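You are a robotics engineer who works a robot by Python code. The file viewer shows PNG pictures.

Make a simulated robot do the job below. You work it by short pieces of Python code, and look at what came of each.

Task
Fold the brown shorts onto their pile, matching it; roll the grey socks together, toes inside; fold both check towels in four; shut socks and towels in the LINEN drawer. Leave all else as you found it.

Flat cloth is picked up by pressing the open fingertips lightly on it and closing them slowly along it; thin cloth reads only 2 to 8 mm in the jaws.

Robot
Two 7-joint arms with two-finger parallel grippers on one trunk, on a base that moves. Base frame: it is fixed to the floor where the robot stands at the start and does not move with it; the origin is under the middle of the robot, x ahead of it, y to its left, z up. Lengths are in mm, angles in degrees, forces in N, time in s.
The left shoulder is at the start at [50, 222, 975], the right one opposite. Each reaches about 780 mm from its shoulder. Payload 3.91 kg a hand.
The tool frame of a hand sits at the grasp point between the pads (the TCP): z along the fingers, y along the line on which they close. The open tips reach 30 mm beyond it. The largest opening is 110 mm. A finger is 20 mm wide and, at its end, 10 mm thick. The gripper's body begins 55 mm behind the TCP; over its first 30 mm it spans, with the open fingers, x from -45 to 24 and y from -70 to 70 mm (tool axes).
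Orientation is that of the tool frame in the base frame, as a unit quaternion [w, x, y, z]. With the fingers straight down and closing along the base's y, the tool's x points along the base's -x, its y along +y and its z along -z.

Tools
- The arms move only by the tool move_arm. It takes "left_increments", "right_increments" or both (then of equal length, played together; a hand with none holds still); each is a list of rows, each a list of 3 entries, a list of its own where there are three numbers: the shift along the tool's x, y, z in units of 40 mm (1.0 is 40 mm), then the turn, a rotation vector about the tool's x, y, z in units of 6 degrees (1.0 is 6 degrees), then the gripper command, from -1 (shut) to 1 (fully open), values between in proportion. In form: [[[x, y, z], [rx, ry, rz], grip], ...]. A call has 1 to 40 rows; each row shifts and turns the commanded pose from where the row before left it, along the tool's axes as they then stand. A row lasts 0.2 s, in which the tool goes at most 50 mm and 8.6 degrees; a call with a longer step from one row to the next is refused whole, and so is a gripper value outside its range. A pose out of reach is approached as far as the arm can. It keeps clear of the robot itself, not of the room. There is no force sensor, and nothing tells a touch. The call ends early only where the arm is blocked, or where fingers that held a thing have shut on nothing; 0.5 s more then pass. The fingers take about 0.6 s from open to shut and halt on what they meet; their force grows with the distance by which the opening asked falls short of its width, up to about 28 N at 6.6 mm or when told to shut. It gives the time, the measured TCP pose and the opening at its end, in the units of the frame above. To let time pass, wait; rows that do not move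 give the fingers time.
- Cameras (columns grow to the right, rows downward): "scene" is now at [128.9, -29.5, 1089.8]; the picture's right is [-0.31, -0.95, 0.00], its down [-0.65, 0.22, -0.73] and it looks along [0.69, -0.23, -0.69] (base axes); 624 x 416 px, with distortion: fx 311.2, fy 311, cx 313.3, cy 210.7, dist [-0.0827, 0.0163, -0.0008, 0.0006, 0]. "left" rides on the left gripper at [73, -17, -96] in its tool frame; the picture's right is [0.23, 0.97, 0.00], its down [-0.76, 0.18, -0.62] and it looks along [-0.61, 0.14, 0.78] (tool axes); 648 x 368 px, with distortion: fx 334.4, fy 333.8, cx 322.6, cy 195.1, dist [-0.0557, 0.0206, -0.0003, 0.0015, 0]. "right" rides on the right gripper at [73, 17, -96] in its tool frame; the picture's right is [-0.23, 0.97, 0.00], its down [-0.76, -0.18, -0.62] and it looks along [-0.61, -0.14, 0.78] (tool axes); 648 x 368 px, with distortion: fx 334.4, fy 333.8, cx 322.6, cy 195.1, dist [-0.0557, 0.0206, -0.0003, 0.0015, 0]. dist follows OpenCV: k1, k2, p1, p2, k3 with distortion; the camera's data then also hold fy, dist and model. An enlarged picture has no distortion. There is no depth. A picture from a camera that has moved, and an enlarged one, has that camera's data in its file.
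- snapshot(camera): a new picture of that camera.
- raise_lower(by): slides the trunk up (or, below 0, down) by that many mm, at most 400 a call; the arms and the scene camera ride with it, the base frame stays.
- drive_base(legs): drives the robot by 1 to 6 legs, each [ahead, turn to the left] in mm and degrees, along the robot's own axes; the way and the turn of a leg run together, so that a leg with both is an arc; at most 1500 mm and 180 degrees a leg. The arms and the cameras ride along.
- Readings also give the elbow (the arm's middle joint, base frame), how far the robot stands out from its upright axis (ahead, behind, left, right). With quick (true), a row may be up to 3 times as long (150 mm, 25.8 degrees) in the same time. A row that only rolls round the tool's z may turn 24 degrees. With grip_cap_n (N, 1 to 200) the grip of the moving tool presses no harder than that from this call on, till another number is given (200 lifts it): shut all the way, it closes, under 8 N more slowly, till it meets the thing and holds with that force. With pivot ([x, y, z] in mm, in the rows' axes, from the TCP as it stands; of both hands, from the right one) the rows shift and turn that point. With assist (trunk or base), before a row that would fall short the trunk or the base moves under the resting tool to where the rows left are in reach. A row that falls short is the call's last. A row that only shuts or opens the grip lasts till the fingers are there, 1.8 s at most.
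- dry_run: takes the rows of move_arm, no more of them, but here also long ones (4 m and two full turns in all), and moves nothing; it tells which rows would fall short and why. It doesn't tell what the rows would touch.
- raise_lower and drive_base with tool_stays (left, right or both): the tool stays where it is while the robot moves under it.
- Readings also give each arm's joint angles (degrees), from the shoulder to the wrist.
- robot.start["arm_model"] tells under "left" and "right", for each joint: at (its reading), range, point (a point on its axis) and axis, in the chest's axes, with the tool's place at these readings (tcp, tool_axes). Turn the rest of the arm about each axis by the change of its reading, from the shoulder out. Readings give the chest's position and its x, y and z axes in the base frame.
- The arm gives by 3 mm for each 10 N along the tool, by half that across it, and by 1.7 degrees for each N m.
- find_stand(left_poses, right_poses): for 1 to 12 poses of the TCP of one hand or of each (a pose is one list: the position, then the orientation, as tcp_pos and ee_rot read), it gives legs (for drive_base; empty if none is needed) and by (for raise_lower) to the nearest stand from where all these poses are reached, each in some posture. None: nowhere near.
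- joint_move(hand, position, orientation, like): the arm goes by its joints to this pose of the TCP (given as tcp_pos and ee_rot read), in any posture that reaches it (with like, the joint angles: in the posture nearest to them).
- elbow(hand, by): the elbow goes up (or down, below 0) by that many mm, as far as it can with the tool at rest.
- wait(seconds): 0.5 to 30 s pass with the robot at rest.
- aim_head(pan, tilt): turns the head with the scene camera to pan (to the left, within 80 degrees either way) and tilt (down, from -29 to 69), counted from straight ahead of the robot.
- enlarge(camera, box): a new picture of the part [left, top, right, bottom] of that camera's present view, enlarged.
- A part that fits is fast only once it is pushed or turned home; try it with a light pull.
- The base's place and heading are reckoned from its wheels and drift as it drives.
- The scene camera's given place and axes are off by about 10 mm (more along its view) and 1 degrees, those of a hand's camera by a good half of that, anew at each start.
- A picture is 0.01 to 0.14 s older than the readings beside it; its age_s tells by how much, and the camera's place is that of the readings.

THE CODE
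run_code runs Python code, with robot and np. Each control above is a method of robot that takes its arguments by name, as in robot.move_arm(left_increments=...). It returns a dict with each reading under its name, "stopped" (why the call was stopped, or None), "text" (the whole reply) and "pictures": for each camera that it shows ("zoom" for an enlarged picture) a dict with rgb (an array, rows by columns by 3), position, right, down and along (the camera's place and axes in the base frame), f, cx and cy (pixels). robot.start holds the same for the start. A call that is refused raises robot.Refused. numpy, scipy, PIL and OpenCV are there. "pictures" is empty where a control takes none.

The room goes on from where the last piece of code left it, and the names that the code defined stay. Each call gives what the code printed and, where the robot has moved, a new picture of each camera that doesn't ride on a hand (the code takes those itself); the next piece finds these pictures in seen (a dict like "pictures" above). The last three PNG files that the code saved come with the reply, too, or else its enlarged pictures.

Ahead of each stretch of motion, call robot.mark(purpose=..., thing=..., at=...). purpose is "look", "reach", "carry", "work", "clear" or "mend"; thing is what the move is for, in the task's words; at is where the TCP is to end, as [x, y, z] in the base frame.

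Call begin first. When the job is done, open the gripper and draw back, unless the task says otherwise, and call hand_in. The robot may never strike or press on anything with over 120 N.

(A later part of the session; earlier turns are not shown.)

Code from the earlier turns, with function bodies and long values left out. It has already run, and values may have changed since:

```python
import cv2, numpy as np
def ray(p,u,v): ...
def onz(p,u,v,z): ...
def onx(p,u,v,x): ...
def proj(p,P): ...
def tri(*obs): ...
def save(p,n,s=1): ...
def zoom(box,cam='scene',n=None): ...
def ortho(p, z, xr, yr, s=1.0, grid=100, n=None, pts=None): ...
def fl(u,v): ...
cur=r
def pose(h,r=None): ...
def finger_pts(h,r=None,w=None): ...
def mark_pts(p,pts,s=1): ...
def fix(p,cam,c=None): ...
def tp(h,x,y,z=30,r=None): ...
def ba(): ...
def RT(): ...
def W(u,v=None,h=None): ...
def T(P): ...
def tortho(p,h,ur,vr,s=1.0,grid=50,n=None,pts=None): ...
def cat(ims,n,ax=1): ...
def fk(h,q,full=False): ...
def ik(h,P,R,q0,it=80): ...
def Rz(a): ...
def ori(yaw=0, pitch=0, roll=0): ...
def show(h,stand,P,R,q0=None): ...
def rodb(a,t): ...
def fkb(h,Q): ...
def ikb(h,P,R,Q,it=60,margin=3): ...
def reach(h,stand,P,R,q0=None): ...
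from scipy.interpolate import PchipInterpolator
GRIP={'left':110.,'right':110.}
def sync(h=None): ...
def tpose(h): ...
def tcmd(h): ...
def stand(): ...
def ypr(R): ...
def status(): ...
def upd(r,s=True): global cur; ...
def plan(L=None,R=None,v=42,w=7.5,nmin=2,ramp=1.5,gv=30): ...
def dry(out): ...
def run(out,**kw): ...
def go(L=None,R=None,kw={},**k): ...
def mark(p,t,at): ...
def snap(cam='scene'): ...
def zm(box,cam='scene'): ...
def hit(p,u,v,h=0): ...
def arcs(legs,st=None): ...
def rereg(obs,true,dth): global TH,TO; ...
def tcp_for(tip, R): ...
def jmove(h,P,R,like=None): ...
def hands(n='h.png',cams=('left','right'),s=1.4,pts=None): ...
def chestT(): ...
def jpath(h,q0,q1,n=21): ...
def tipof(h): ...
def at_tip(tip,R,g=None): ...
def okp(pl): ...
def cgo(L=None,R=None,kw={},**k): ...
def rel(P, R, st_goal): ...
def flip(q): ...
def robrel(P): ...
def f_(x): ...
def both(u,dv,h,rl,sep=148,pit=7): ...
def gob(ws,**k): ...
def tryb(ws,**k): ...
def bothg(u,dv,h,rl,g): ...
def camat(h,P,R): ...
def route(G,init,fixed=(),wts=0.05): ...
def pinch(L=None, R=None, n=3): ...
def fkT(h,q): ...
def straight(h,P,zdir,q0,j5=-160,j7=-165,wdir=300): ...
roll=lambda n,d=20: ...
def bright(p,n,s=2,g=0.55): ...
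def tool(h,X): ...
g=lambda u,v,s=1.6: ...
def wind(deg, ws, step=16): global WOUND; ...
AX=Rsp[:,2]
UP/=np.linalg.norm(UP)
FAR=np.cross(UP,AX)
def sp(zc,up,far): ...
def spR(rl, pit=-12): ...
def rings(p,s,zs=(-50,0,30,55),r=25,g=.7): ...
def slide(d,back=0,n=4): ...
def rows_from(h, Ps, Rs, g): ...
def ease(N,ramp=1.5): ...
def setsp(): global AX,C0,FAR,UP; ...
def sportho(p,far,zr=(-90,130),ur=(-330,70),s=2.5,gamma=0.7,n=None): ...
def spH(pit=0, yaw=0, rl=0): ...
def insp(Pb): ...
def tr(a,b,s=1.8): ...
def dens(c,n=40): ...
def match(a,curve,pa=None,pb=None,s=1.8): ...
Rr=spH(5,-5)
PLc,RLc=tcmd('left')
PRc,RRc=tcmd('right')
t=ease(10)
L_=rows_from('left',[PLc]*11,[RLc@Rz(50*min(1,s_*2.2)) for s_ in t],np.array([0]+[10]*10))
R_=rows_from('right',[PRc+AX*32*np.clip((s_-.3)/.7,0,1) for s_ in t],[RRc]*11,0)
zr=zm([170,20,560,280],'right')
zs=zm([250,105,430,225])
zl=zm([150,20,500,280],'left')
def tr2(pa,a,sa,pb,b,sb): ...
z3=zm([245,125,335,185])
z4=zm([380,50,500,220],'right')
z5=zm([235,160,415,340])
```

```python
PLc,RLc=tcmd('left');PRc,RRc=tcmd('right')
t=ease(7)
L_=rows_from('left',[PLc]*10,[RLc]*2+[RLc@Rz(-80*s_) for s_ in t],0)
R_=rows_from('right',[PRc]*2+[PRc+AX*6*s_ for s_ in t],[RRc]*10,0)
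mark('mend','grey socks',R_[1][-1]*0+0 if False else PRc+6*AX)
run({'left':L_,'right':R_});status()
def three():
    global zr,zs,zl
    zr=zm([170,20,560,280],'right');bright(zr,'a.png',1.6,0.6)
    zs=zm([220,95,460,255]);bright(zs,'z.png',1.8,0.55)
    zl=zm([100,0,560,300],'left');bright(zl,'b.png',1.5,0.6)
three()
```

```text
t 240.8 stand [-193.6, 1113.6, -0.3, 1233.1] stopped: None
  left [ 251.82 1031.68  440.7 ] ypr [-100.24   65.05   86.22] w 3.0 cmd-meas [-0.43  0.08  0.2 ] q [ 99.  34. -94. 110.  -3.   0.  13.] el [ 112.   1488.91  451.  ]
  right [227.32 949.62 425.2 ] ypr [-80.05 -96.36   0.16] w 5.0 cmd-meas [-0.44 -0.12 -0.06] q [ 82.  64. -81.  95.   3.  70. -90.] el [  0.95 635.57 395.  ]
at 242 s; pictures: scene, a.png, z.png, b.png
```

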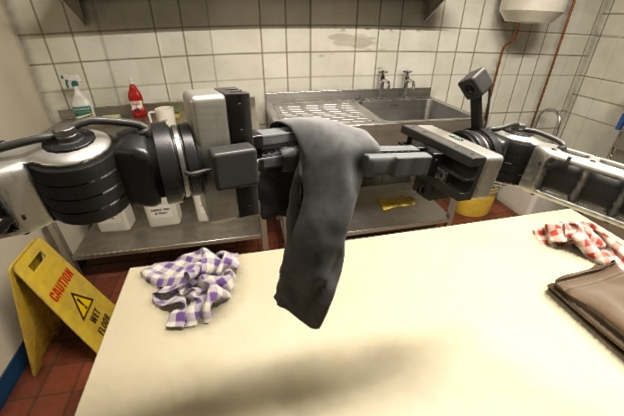

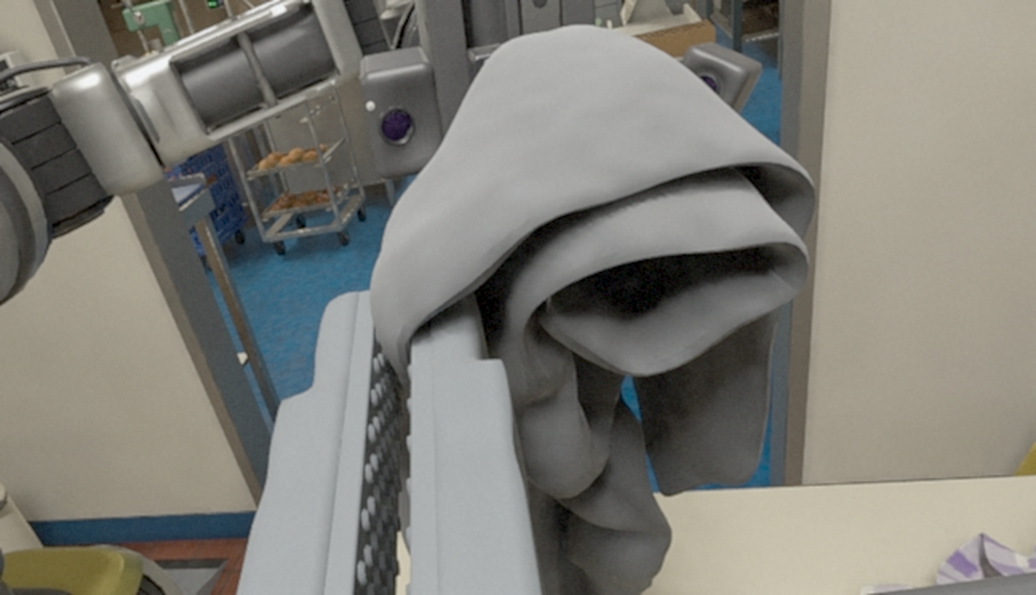

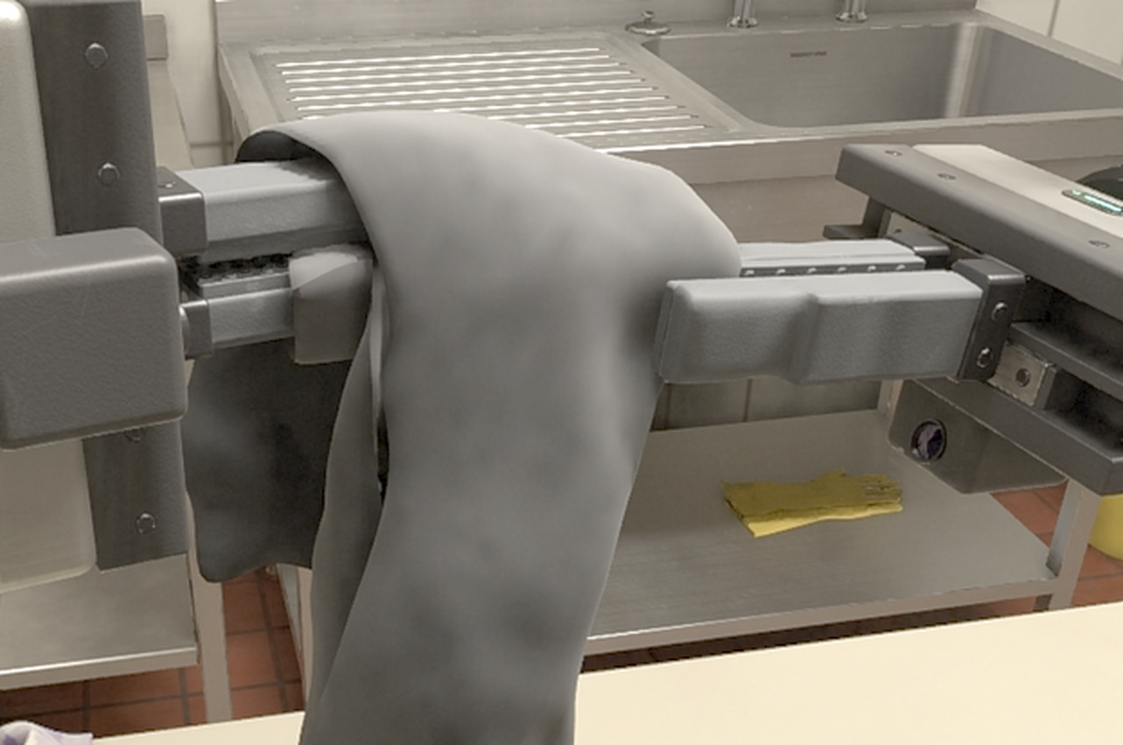

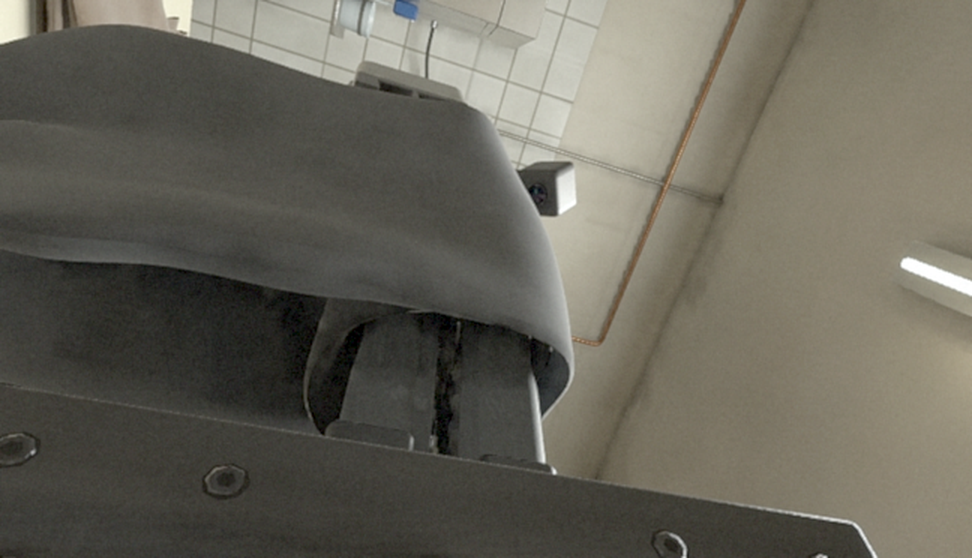

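```python
for a in((670,493),(755,478)):
    print(a,tr2(zr,a,1.6,zs,(215,580),1.8))
cat([np.array(sportho(zs,28,ur=(-160,60),gamma=.55)),np.array(sportho(zs,-22,ur=(-160,60),gamma=.55))],'o.png',1)
zl=snap('left');bright(zl,'b.png',1.7,0.55)
for q in([-30,20,20],[-30,-30,28],[-30,-100,28],[50,20,20],[50,-30,28],[50,-100,28]): print(q,proj(zl,W(sp(*q))[None])*1.7)
```

```text
(670, 493) (array([ -23., -116.,   34.]), [13.2, 13.2])
(755, 478) (array([ -21., -124.,   58.]), [5.1, 5.1])
[-30, 20, 20] [[652.88 351.17]]
[-30, -30, 28] [[366.86 240.66]]
[-30, -100, 28] [[-162.44  109.4 ]]
[50, 20, 20] [[613.89 165.58]]
[50, -30, 28] [[445.35  85.84]]
[50, -100, 28] [[165.19   4.94]]
at 242 s; pictures: o.png, b.png
```

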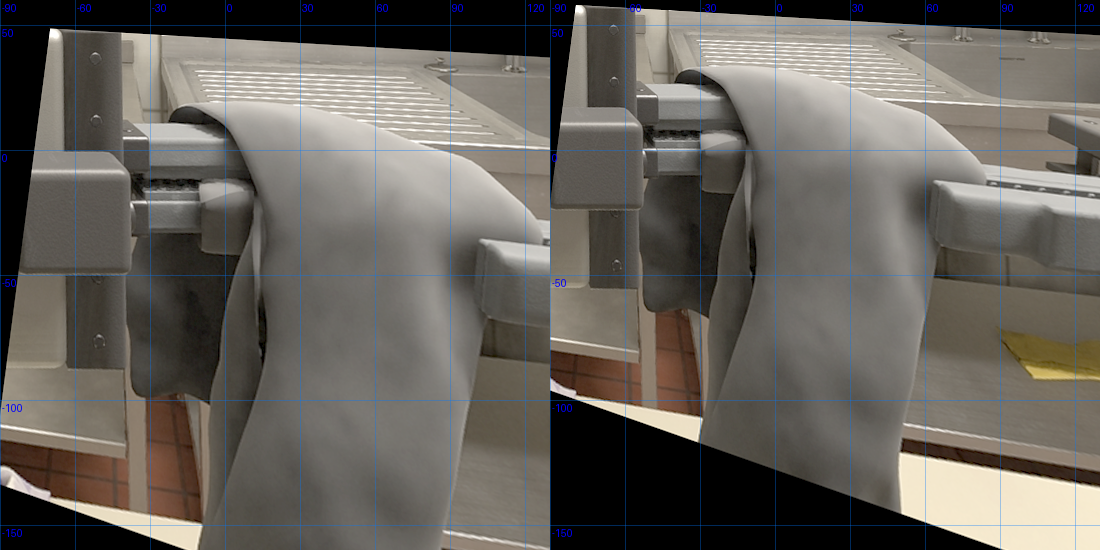

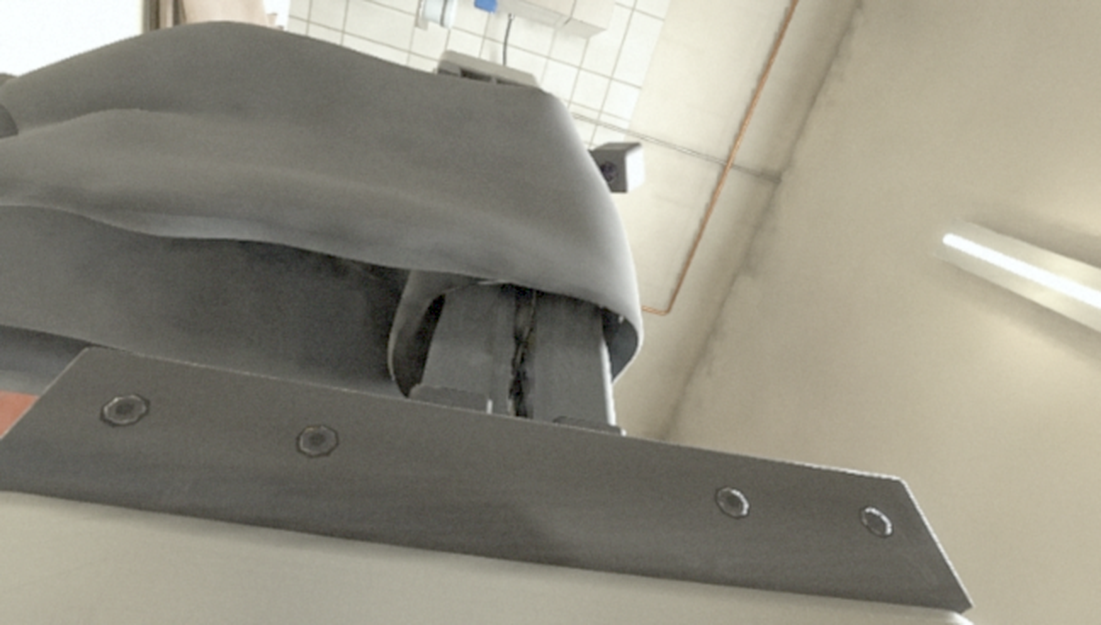

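```python
Rr=spH(5,-5)
mark('mend','grey socks',sp(115,-62,-22))
cgo(R=[at_tip(sp(45,-11,-47),Rr,17),at_tip(sp(78,-16,-46),Rr,20),at_tip(sp(90,-58,-24),spH(8,0),66)],v=[10,16,25],gv=20);status()
three()
```

```text
t 243.7 stand [-193.7, 1113.6, -0.3, 1230.0] stopped: None
  left [ 251.8  1031.78  440.9 ] ypr [-101.23   64.07   86.37] w 3.0 cmd-meas [-0.41 -0.01 -0.  ] q [100.  34. -94. 110.  -2.   0.  14.] el [ 111.02 1488.73  452.  ]
  right [258.87 911.12 374.8 ] ypr [-75.13 -99.8    0.34] w 66.3 cmd-meas [-0.75  0.57  0.47] q [ 78.  57. -84.  76.   5.  87. -97.] el [ 29.87 656.04 374.  ]
at 244 s; pictures: scene, a.png, z.png, b.png
```

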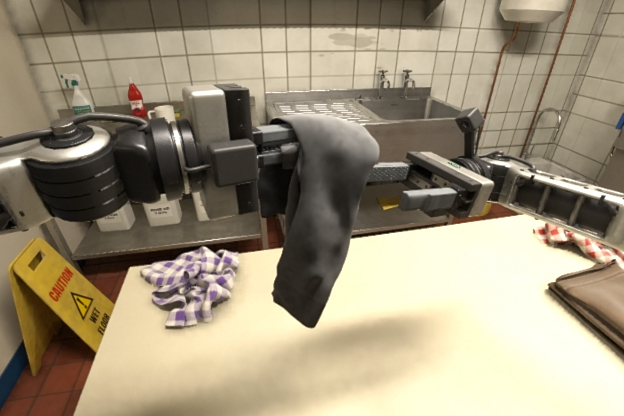

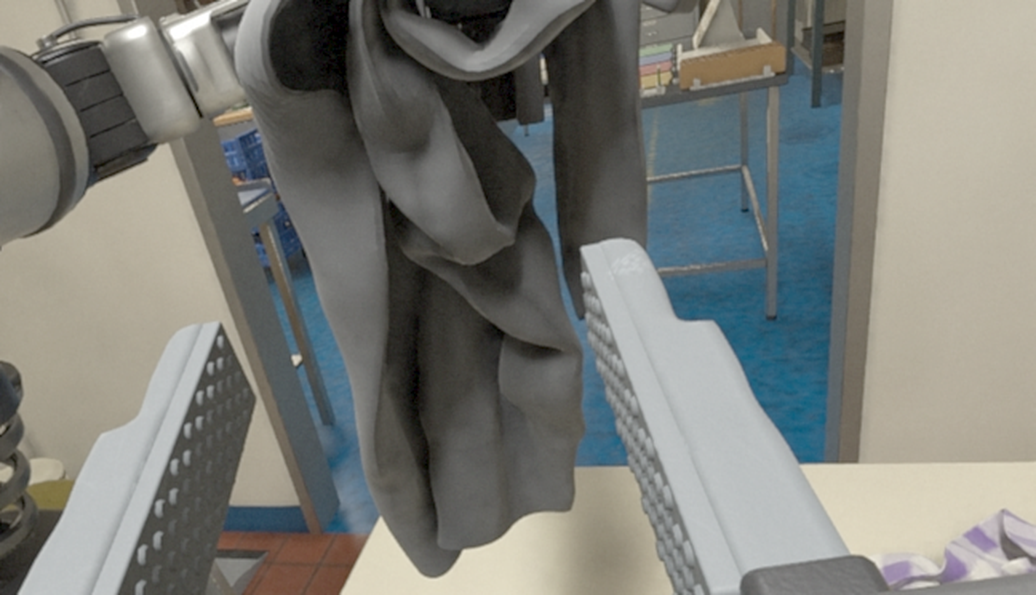

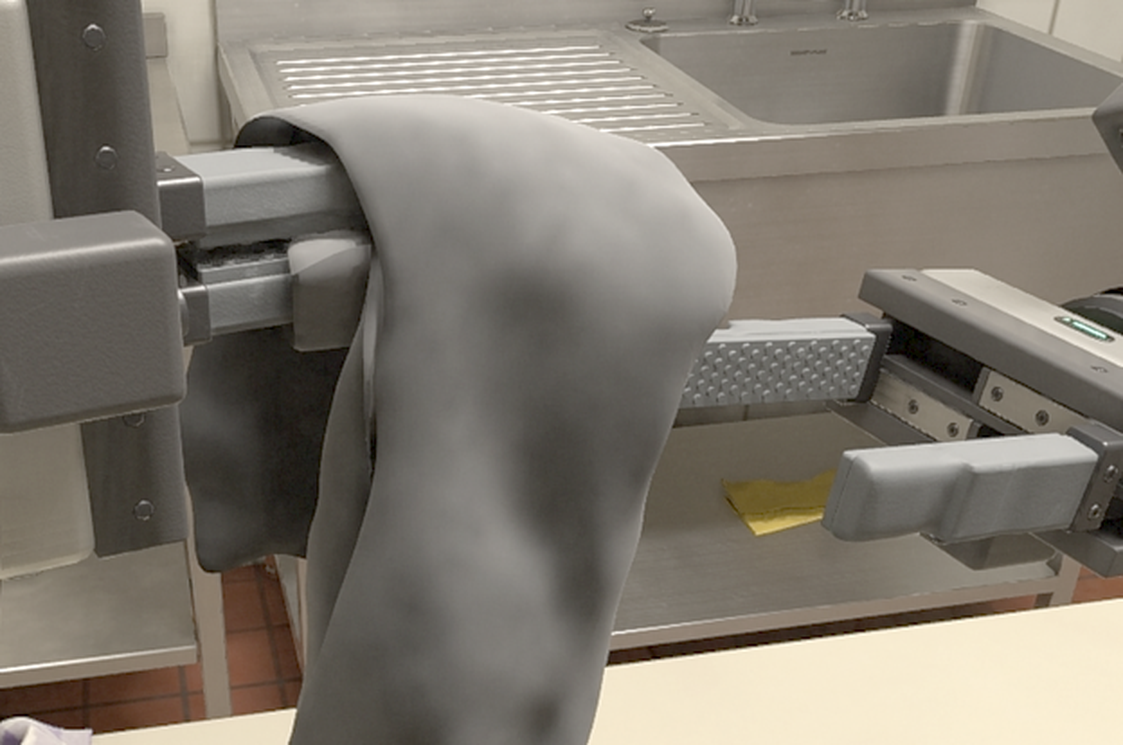

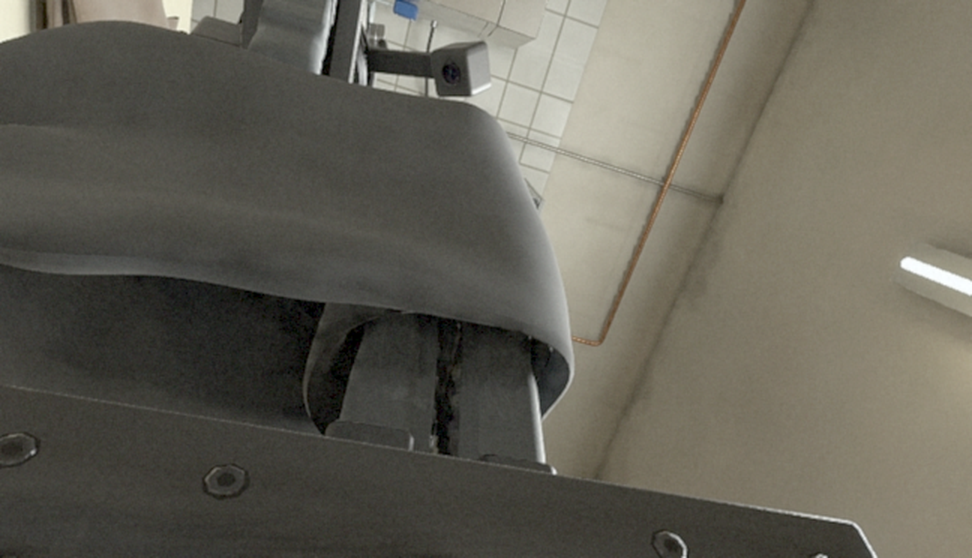

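```python
def atz(p,a,s,zc):
    o,d=ray(p,a[0]/s,a[1]/s);i0=insp(o);i1=insp(o+d);k=(zc-i0[0])/(i1[0]-i0[0]);return (i0+k*(i1-i0)).round()
for nm,a in dict(Ynear1=(275,180),Ynear2=(330,300),Yedge=(385,250),Xbump=(510,240),Xb2=(535,190),Xb3=(580,350),toe_in=(555,150),toe_out=(645,150),toe2=(565,260),loop=(470,78),Xcuff=(572,505),Ycuff=(435,575)).items(): print(nm,[atz(zr,a,1.6,k) for k in(50,25,0,-25)])
```

```text
Ynear1 [array([ 50., -34., -51.]), array([ 25., -39., -58.]), array([  0., -44., -64.]), array([-25., -49., -71.])]
Ynear2 [array([ 50., -65., -47.]), array([ 25., -74., -53.]), array([  0., -84., -59.]), array([-25., -93., -65.])]
Yedge [array([ 50., -56., -30.]), array([ 25., -63., -34.]), array([  0., -71., -38.]), array([-25., -79., -42.])]
Xbump [array([ 50., -59.,  -1.]), array([ 25., -68.,  -1.]), array([  0., -76.,  -0.]), array([-25., -85.,   0.])]
Xb2 [array([ 50., -49.,   6.]), array([ 25., -56.,   8.]), array([  0., -63.,   9.]), array([-25., -70.,  11.])]
Xb3 [array([ 50., -91.,  12.]), array([  25., -104.,   14.]), array([   0., -117.,   16.]), array([ -25., -131.,   19.])]
toe_in [array([ 50., -41.,  12.]), array([ 25., -47.,  14.]), array([  0., -53.,  16.]), array([-25., -59.,  19.])]
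toe_out [array([ 50., -45.,  31.]), array([ 25., -52.,  36.]), array([  0., -58.,  41.]), array([-25., -64.,  46.])]
toe2 [array([ 50., -67.,  11.]), array([ 25., -76.,  13.]), array([  0., -86.,  15.]), array([-25., -95.,  18.])]
loop [array([ 50., -23.,  -4.]), array([ 25., -26.,  -4.]), array([  0., -29.,  -4.]), array([-25., -32.,  -4.])]
Xcuff [array([  50., -140.,    4.]), array([  25., -160.,    5.]), array([   0., -181.,    7.]), array([ -25., -201.,    8.])]
Ycuff [array([  50., -159.,  -40.]), array([  25., -182.,  -45.]), array([  -0., -205.,  -50.]), array([ -25., -228.,  -56.])]
at 244 s; pictures: none, as the robot has not moved
```

```python
Rr=spH(4,0)
mark('mend','grey socks',sp(18,-62,-30))
cgo(R=[at_tip(sp(60,-60,-28),Rr,71),at_tip(sp(-12,-60,-29),Rr,70)],v=[20,22]);
z0=zm([170,20,560,280],'right');bright(z0,'c.png',1.4,0.6)
pinch(R=-2*FAR,n=5);status()
zr=zm([170,20,560,280],'right');zs=zm([220,95,520,345]);bright(zr,'a.png',1.4,0.6);bright(zs,'z.png',1.8,0.55)
```

```text
t 248.4 stand [-193.6, 1113.6, -0.3, 1229.9] stopped: None
  left [ 251.61 1031.75  440.9 ] ypr [-101.23   64.07   86.37] w 3.0 cmd-meas [-0.22  0.02 -0.  ] q [100.  34. -94. 110.  -2.   0.  14.] el [ 111.02 1488.73  452.  ]
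  right [ 226.86 1007.87  378.  ] ypr [-75.05 -95.51  -0.12] w 5.0 cmd-meas [-1.36  0.44  0.31] q [ 80.  55. -85.  94.   1.  67. -96.] el [ 37.92 661.56 379.  ]
at 248 s; pictures: scene, c.png, a.png, z.png
```

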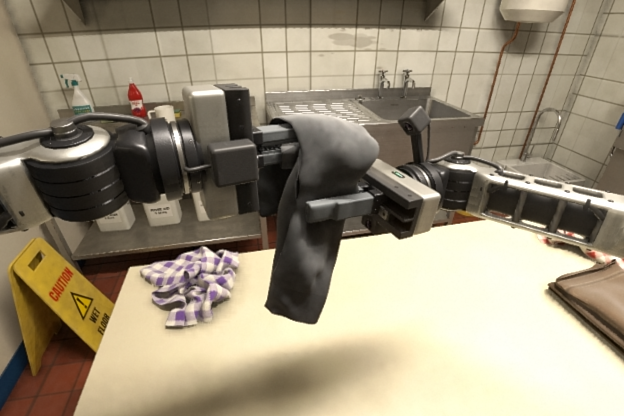

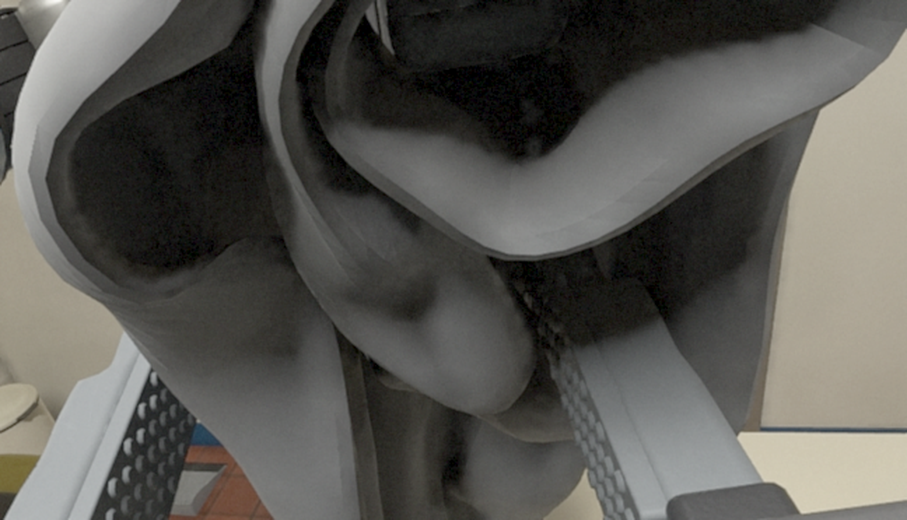

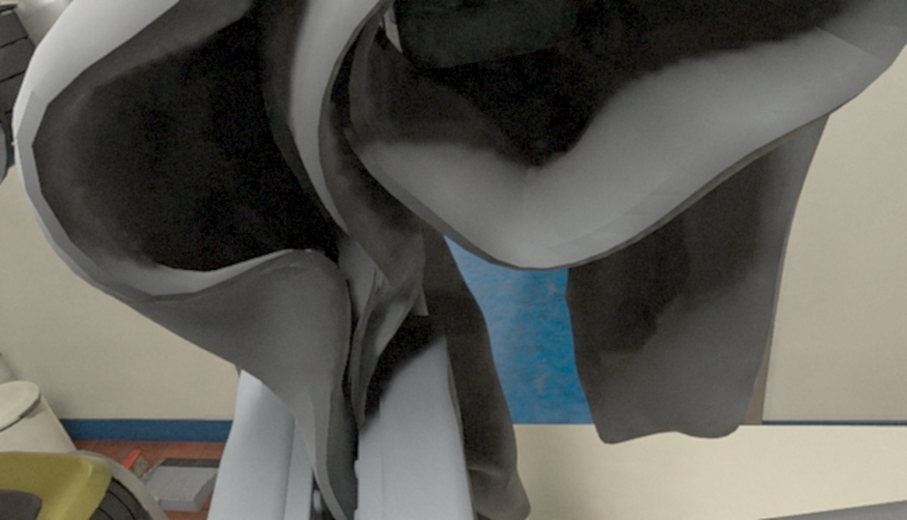

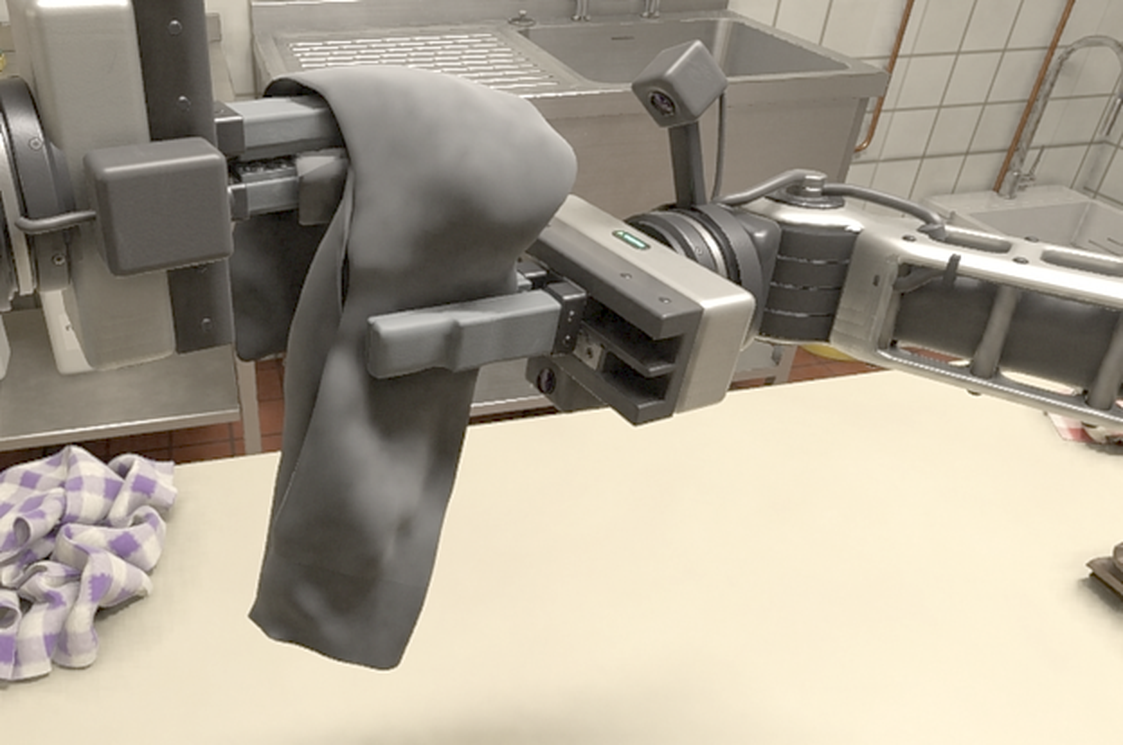

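```python
PLc,RLc=tcmd('left');PRc,RRc=tcmd('right');r0=insp(W(PRc));print(r0)
psi=[0,10,28,48,68,88,108,128,146,162,174,183,190,200,214,230,246,260,270,275]
g  =[0,0,0,0,0,0,0,0,0,0,20,45,68,74,74,74,74,74,74,74]
dup=np.interp(np.arange(20),[0,9,12,14,19],[0,-36,-20,-26,-72]);dfar=np.interp(np.arange(20),[0,9,13,19],[0,-14,-16,-22])
L_=rows_from('left',[PLc]*20,[RLc@Rz(a) for a in psi],np.array(g))
R_=rows_from('right',[PRc+a*UP+b*FAR for a,b in zip(dup,dfar)],[RRc]*20,0)
o={'left':L_,'right':R_}
if okp(o):
    mark('mend','grey socks',PLc);run(o);status()
    zr=zm([100,0,560,300],'right');zs=zm([220,95,520,345]);bright(zr,'a.png',1.4,0.6);bright(zs,'z.png',1.8,0.55);zl=zm([100,0,560,300],'left');bright(zl,'b.png',1.5,0.6)
```

```text
[ 17.93 -62.09 -31.  ]
t 252.7 stand [-193.7, 1113.6, -0.3, 1230.5] stopped: None
  left [ 251.61 1031.75  440.4 ] ypr [-75.14  88.3    1.96] w 74.2 cmd-meas [-0.22  0.02  0.5 ] q [  99.   34.  -94.  110. -114.    1. -151.] el [ 112.   1488.91  449.  ]
  right [ 204.66 1004.16  306.  ] ypr [-75.1  -95.45  -0.18] w 5.0 cmd-meas [-0.97  0.58  0.34] q [  72.   56.  -88.   95.   -0.   67. -106.] el [ 25.66 656.29 354.  ]
at 253 s; pictures: scene, a.png, z.png, b.png
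```

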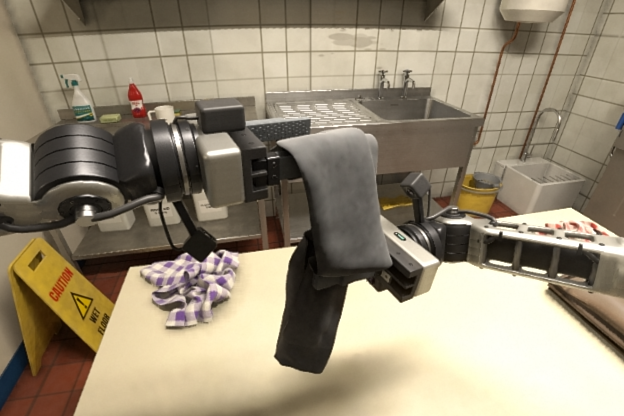

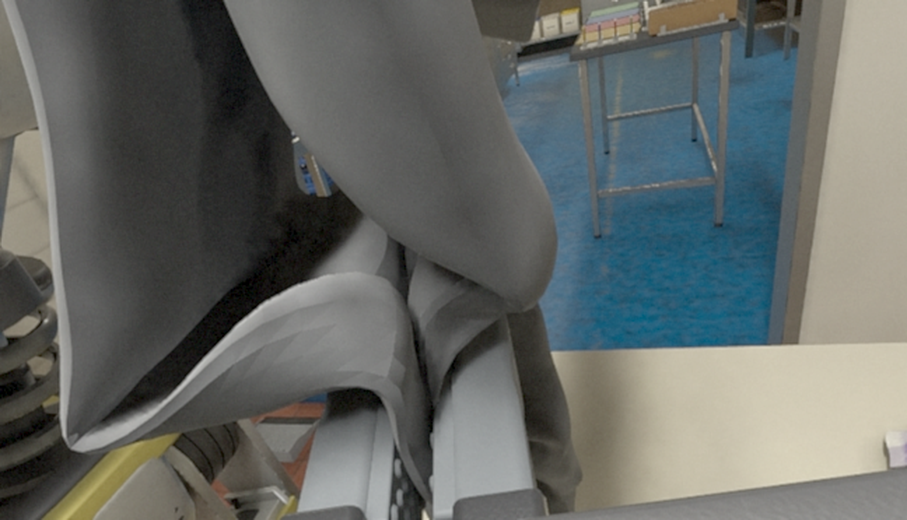

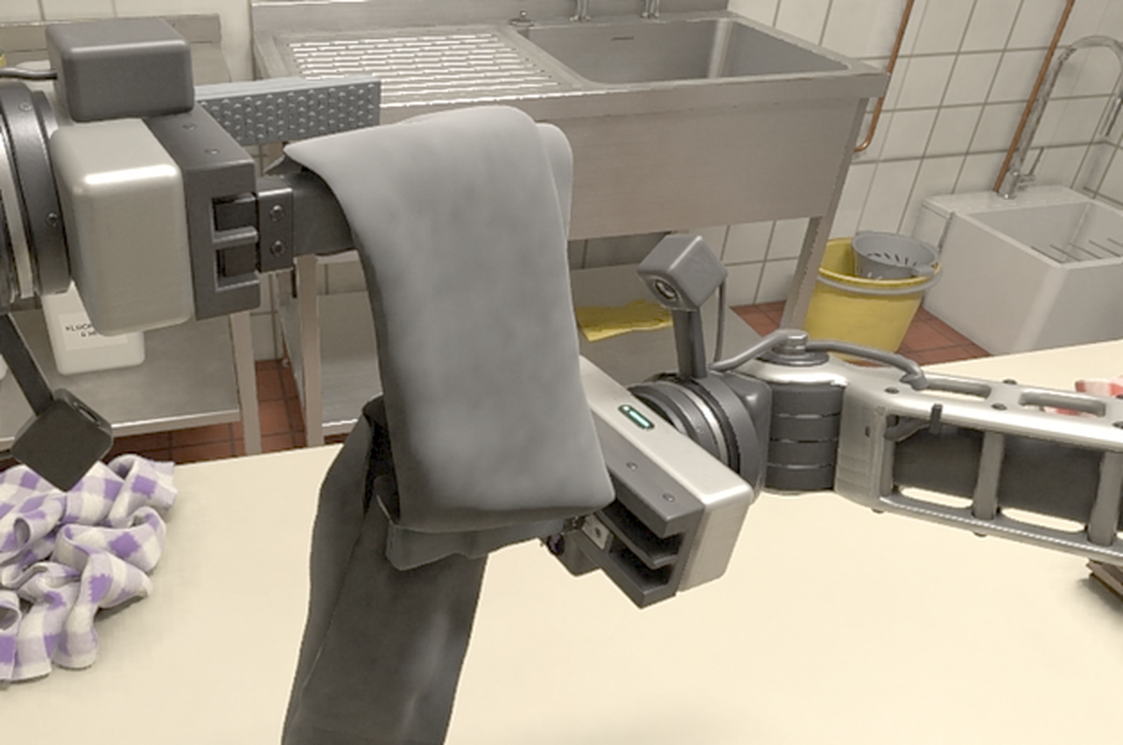

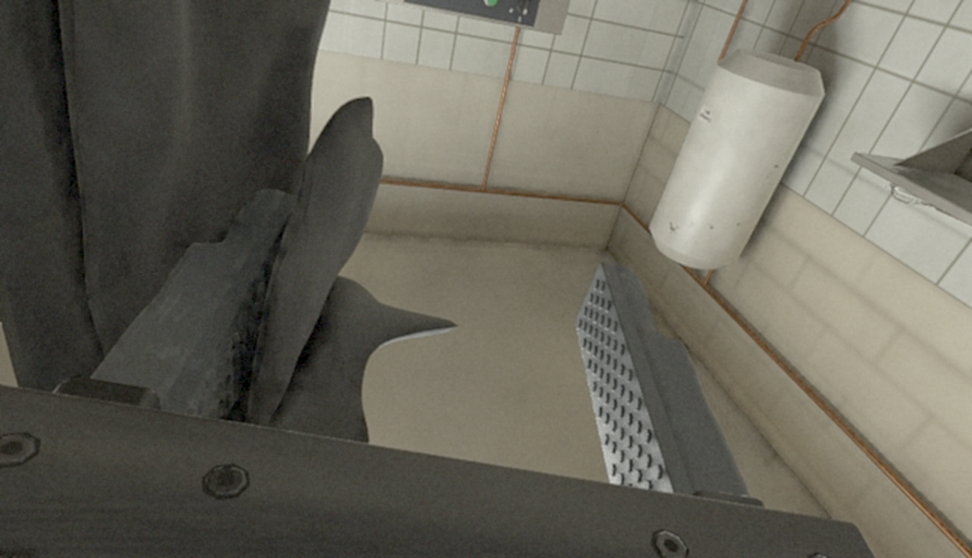

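```python
def atk(p,a,s,k,val):
    o,d=ray(p,a[0]/s,a[1]/s);i0=insp(o);i1=insp(o+d);t_=(val-i0[k])/(i1[k]-i0[k]);return (i0+t_*(i1-i0)).round()
print('cam',insp(zl['position']))
for nm,a in dict(Yhorn=(457,325),Ynotch=(365,390),Yedge=(340,278),Ylow=(370,440)).items(): print(nm,[atk(zl,a,1.5,1,k) for k in(5,15,25)])
for nm,a in dict(Xhorn=(368,98),X2=(380,160),Xin=(260,415)).items(): print(nm,[atk(zl,a,1.5,2,k) for k in(-34,-28,-22)])
z3=zm([255,105,395,198]);bright(z3,'z.png',1.8,0.55)
for q in([-20,20,-37],[-20,20,-10],[30,20,-37],[30,20,-10],[30,20,10]): print(q,proj(z3,W(sp(*q))[None])*1.8)
```

```text
cam [-104.7   -77.81   -8.39]
Yhorn [array([12.,  5.,  4.]), array([26., 15.,  6.]), array([40., 25.,  7.])]
Ynotch [array([-15.,   5., -14.]), array([ -4.,  15., -14.]), array([  6.,  25., -15.])]
Yedge [array([ 24.,   5., -25.]), array([ 39.,  15., -27.]), array([ 55.,  25., -29.])]
Ylow [array([-28.,   5., -11.]), array([-19.,  15., -11.]), array([-10.,  25., -12.])]
Xhorn [array([131.,  -6., -34.]), array([ 76., -23., -28.]), array([ 20., -40., -22.])]
X2 [array([216.,  50., -34.]), array([141.,  20., -28.]), array([ 66., -10., -22.])]
Xin [array([-16.,  15., -34.]), array([-37.,  -7., -28.]), array([-58., -28., -22.])]
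[-20, 20, -37] [[348.86 247.07]]
[-20, 20, -10] [[251.29 178.98]]
[30, 20, -37] [[742.2  196.44]]
[30, 20, -10] [[624.77 136.23]]
[30, 20, 10] [[547.43  96.58]]
at 253 s; pictures: z.png
```

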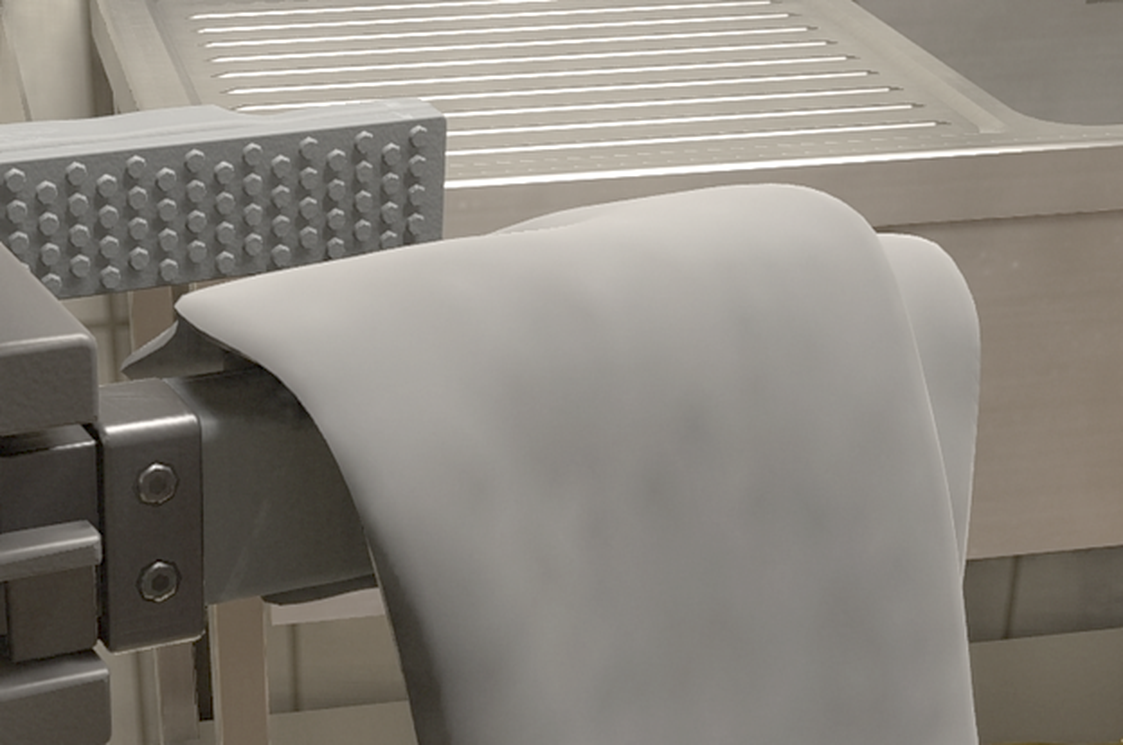

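```python
PLc,RLc=tcmd('left');PRc,RRc=tcmd('right')
psi=[0,7,14,18,18,18];g=[74,60,44,28,13,0]
L_=rows_from('left',[PLc]*6,[RLc@Rz(a) for a in psi],np.array(g))
R_=rows_from('right',[PRc+b*FAR for b in(0,2,7,14,20,24)],[RRc]*6,0)
o={'left':L_,'right':R_}
if okp(o):
    mark('mend','grey socks',PLc);run(o);status()
    zs=zm([220,95,520,345]);bright(zs,'z.png',1.8,0.55);zl=zm([160,40,500,260],'left');bright(zl,'b.png',1.7,0.5)
    z3=zm([245,105,385,198]);bright(z3,'a.png',1.8,0.55)
```

```text
t 254.6 stand [-193.7, 1113.6, -0.3, 1230.5] stopped: None
  left [ 251.67 1031.96  441.1 ] ypr [-75.71  88.21  19.82] w 4.3 cmd-meas [-0.28 -0.19 -0.2 ] q [  99.   34.  -94.  110. -123.    1. -160.] el [ 110.84 1489.72  450.  ]
  right [ 227.54 1010.83  305.8 ] ypr [-75.11 -95.46  -0.07] w 5.0 cmd-meas [-0.64  0.    0.54] q [  72.   52.  -88.   90.   -0.   69. -105.] el [ 42.4 670.5 350. ]
at 255 s; pictures: scene, z.png, b.png, a.png
```

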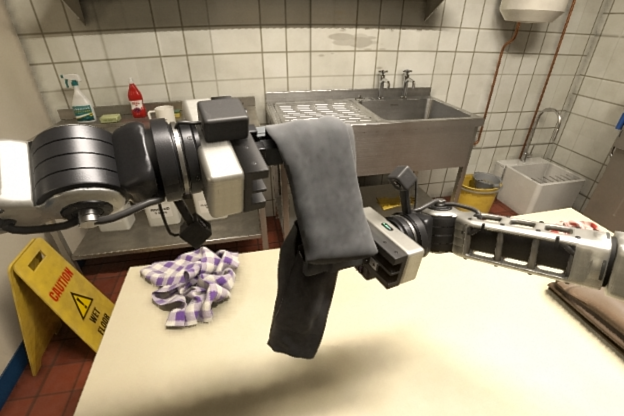

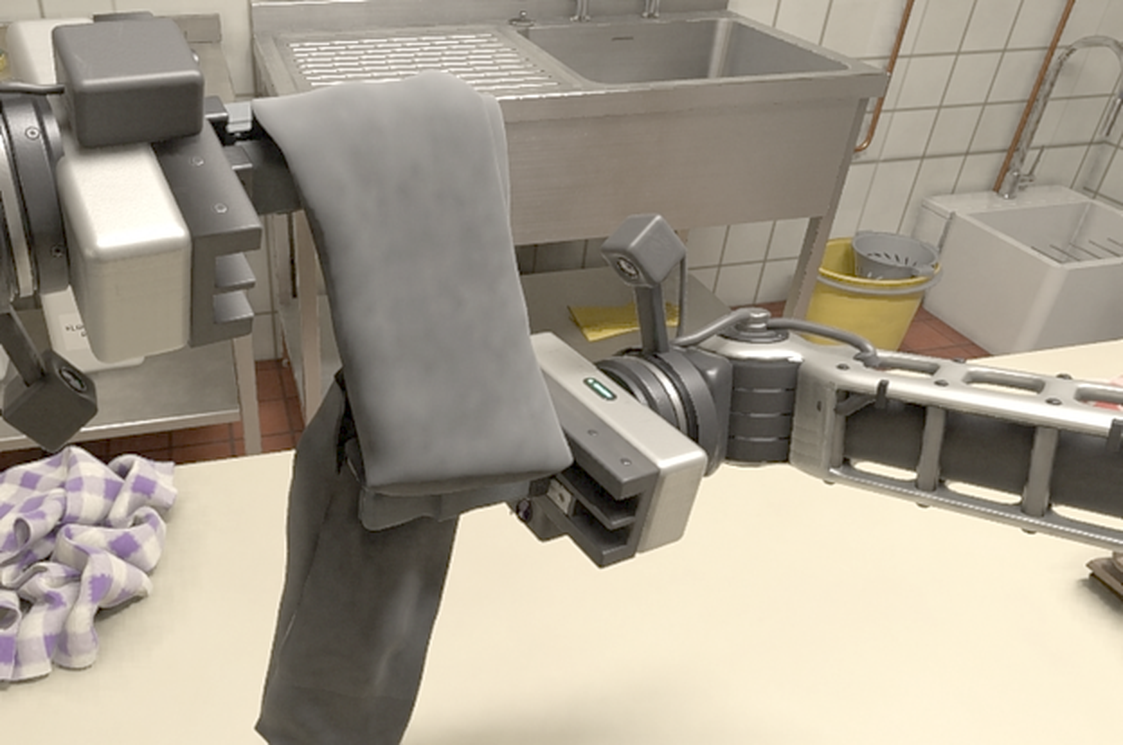

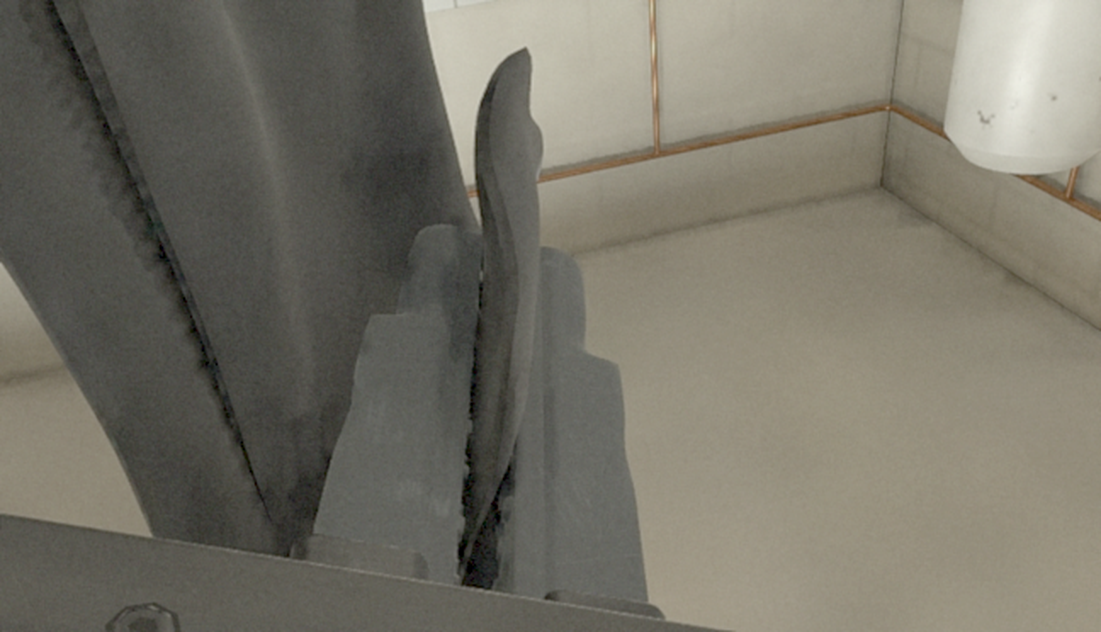

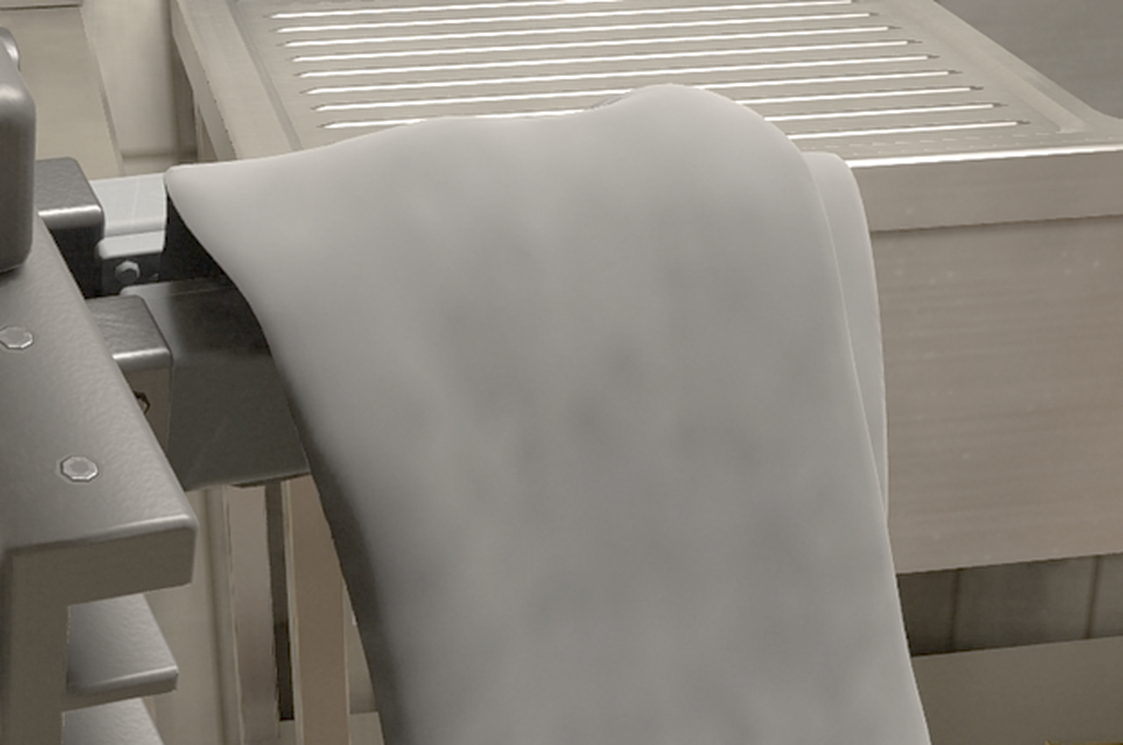

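```python
def wind2(deg,fn,step=18,g=None):
    # left rolls by -deg; fn(s)->(P,R) of the right TCP
    N=int(np.ceil(deg/step))+1;t=ease(N,1.3);PLc,RLc=tcmd('left');PR=[tcmd('right')]+[fn(s_) for s_ in t[1:]]
    o={'left':rows_from('left',[PLc]*(N+1),[RLc@Rz(-deg*s_) for s_ in t],0),'right':rows_from('right',[a for a,b in PR],[b for a,b in PR],GRIP['right'] if g is None else g)}
    if okp(o): return run(o)
PRc,RRc=tcmd('right');r0=insp(W(PRc));print(r0)
f=PchipInterpolator([0,.25,.45,1],[r0,r0+[0,2,0],[18,-118,-28],[20,-58,-28]])
mark('work','grey socks',sp(20,-58,-28))
wind2(293,lambda s_:(sp(*f(s_)),RRc));status()
zr=zm([100,0,560,300],'right');zs=zm([220,95,520,345]);bright(zr,'a.png',1.4,0.6);bright(zs,'z.png',1.8,0.55);zl=zm([100,0,560,300],'left');bright(zl,'b.png',1.5,0.6)
```

```text
[  17.93 -134.09  -29.  ]
t 259.2 stand [-193.6, 1113.6, -0.3, 1230.2] stopped: None
  left [ 251.87 1032.    440.6 ] ypr [-101.37   63.93   86.19] w 4.3 cmd-meas [-0.48 -0.23  0.3 ] q [ 69.  28. -58. 110. -99.  28.  91.] el [ 114.03 1460.82  322.  ]
  right [ 229.29 1006.78  382.2 ] ypr [-75.05 -95.51  -0.12] w 5.0 cmd-meas [-0.33  0.17  0.14] q [ 80.  55. -84.  93.   1.  67. -95.] el [ 38.72 662.72 378.  ]
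at 260 s; pictures: scene, a.png, z.png, b.png
```

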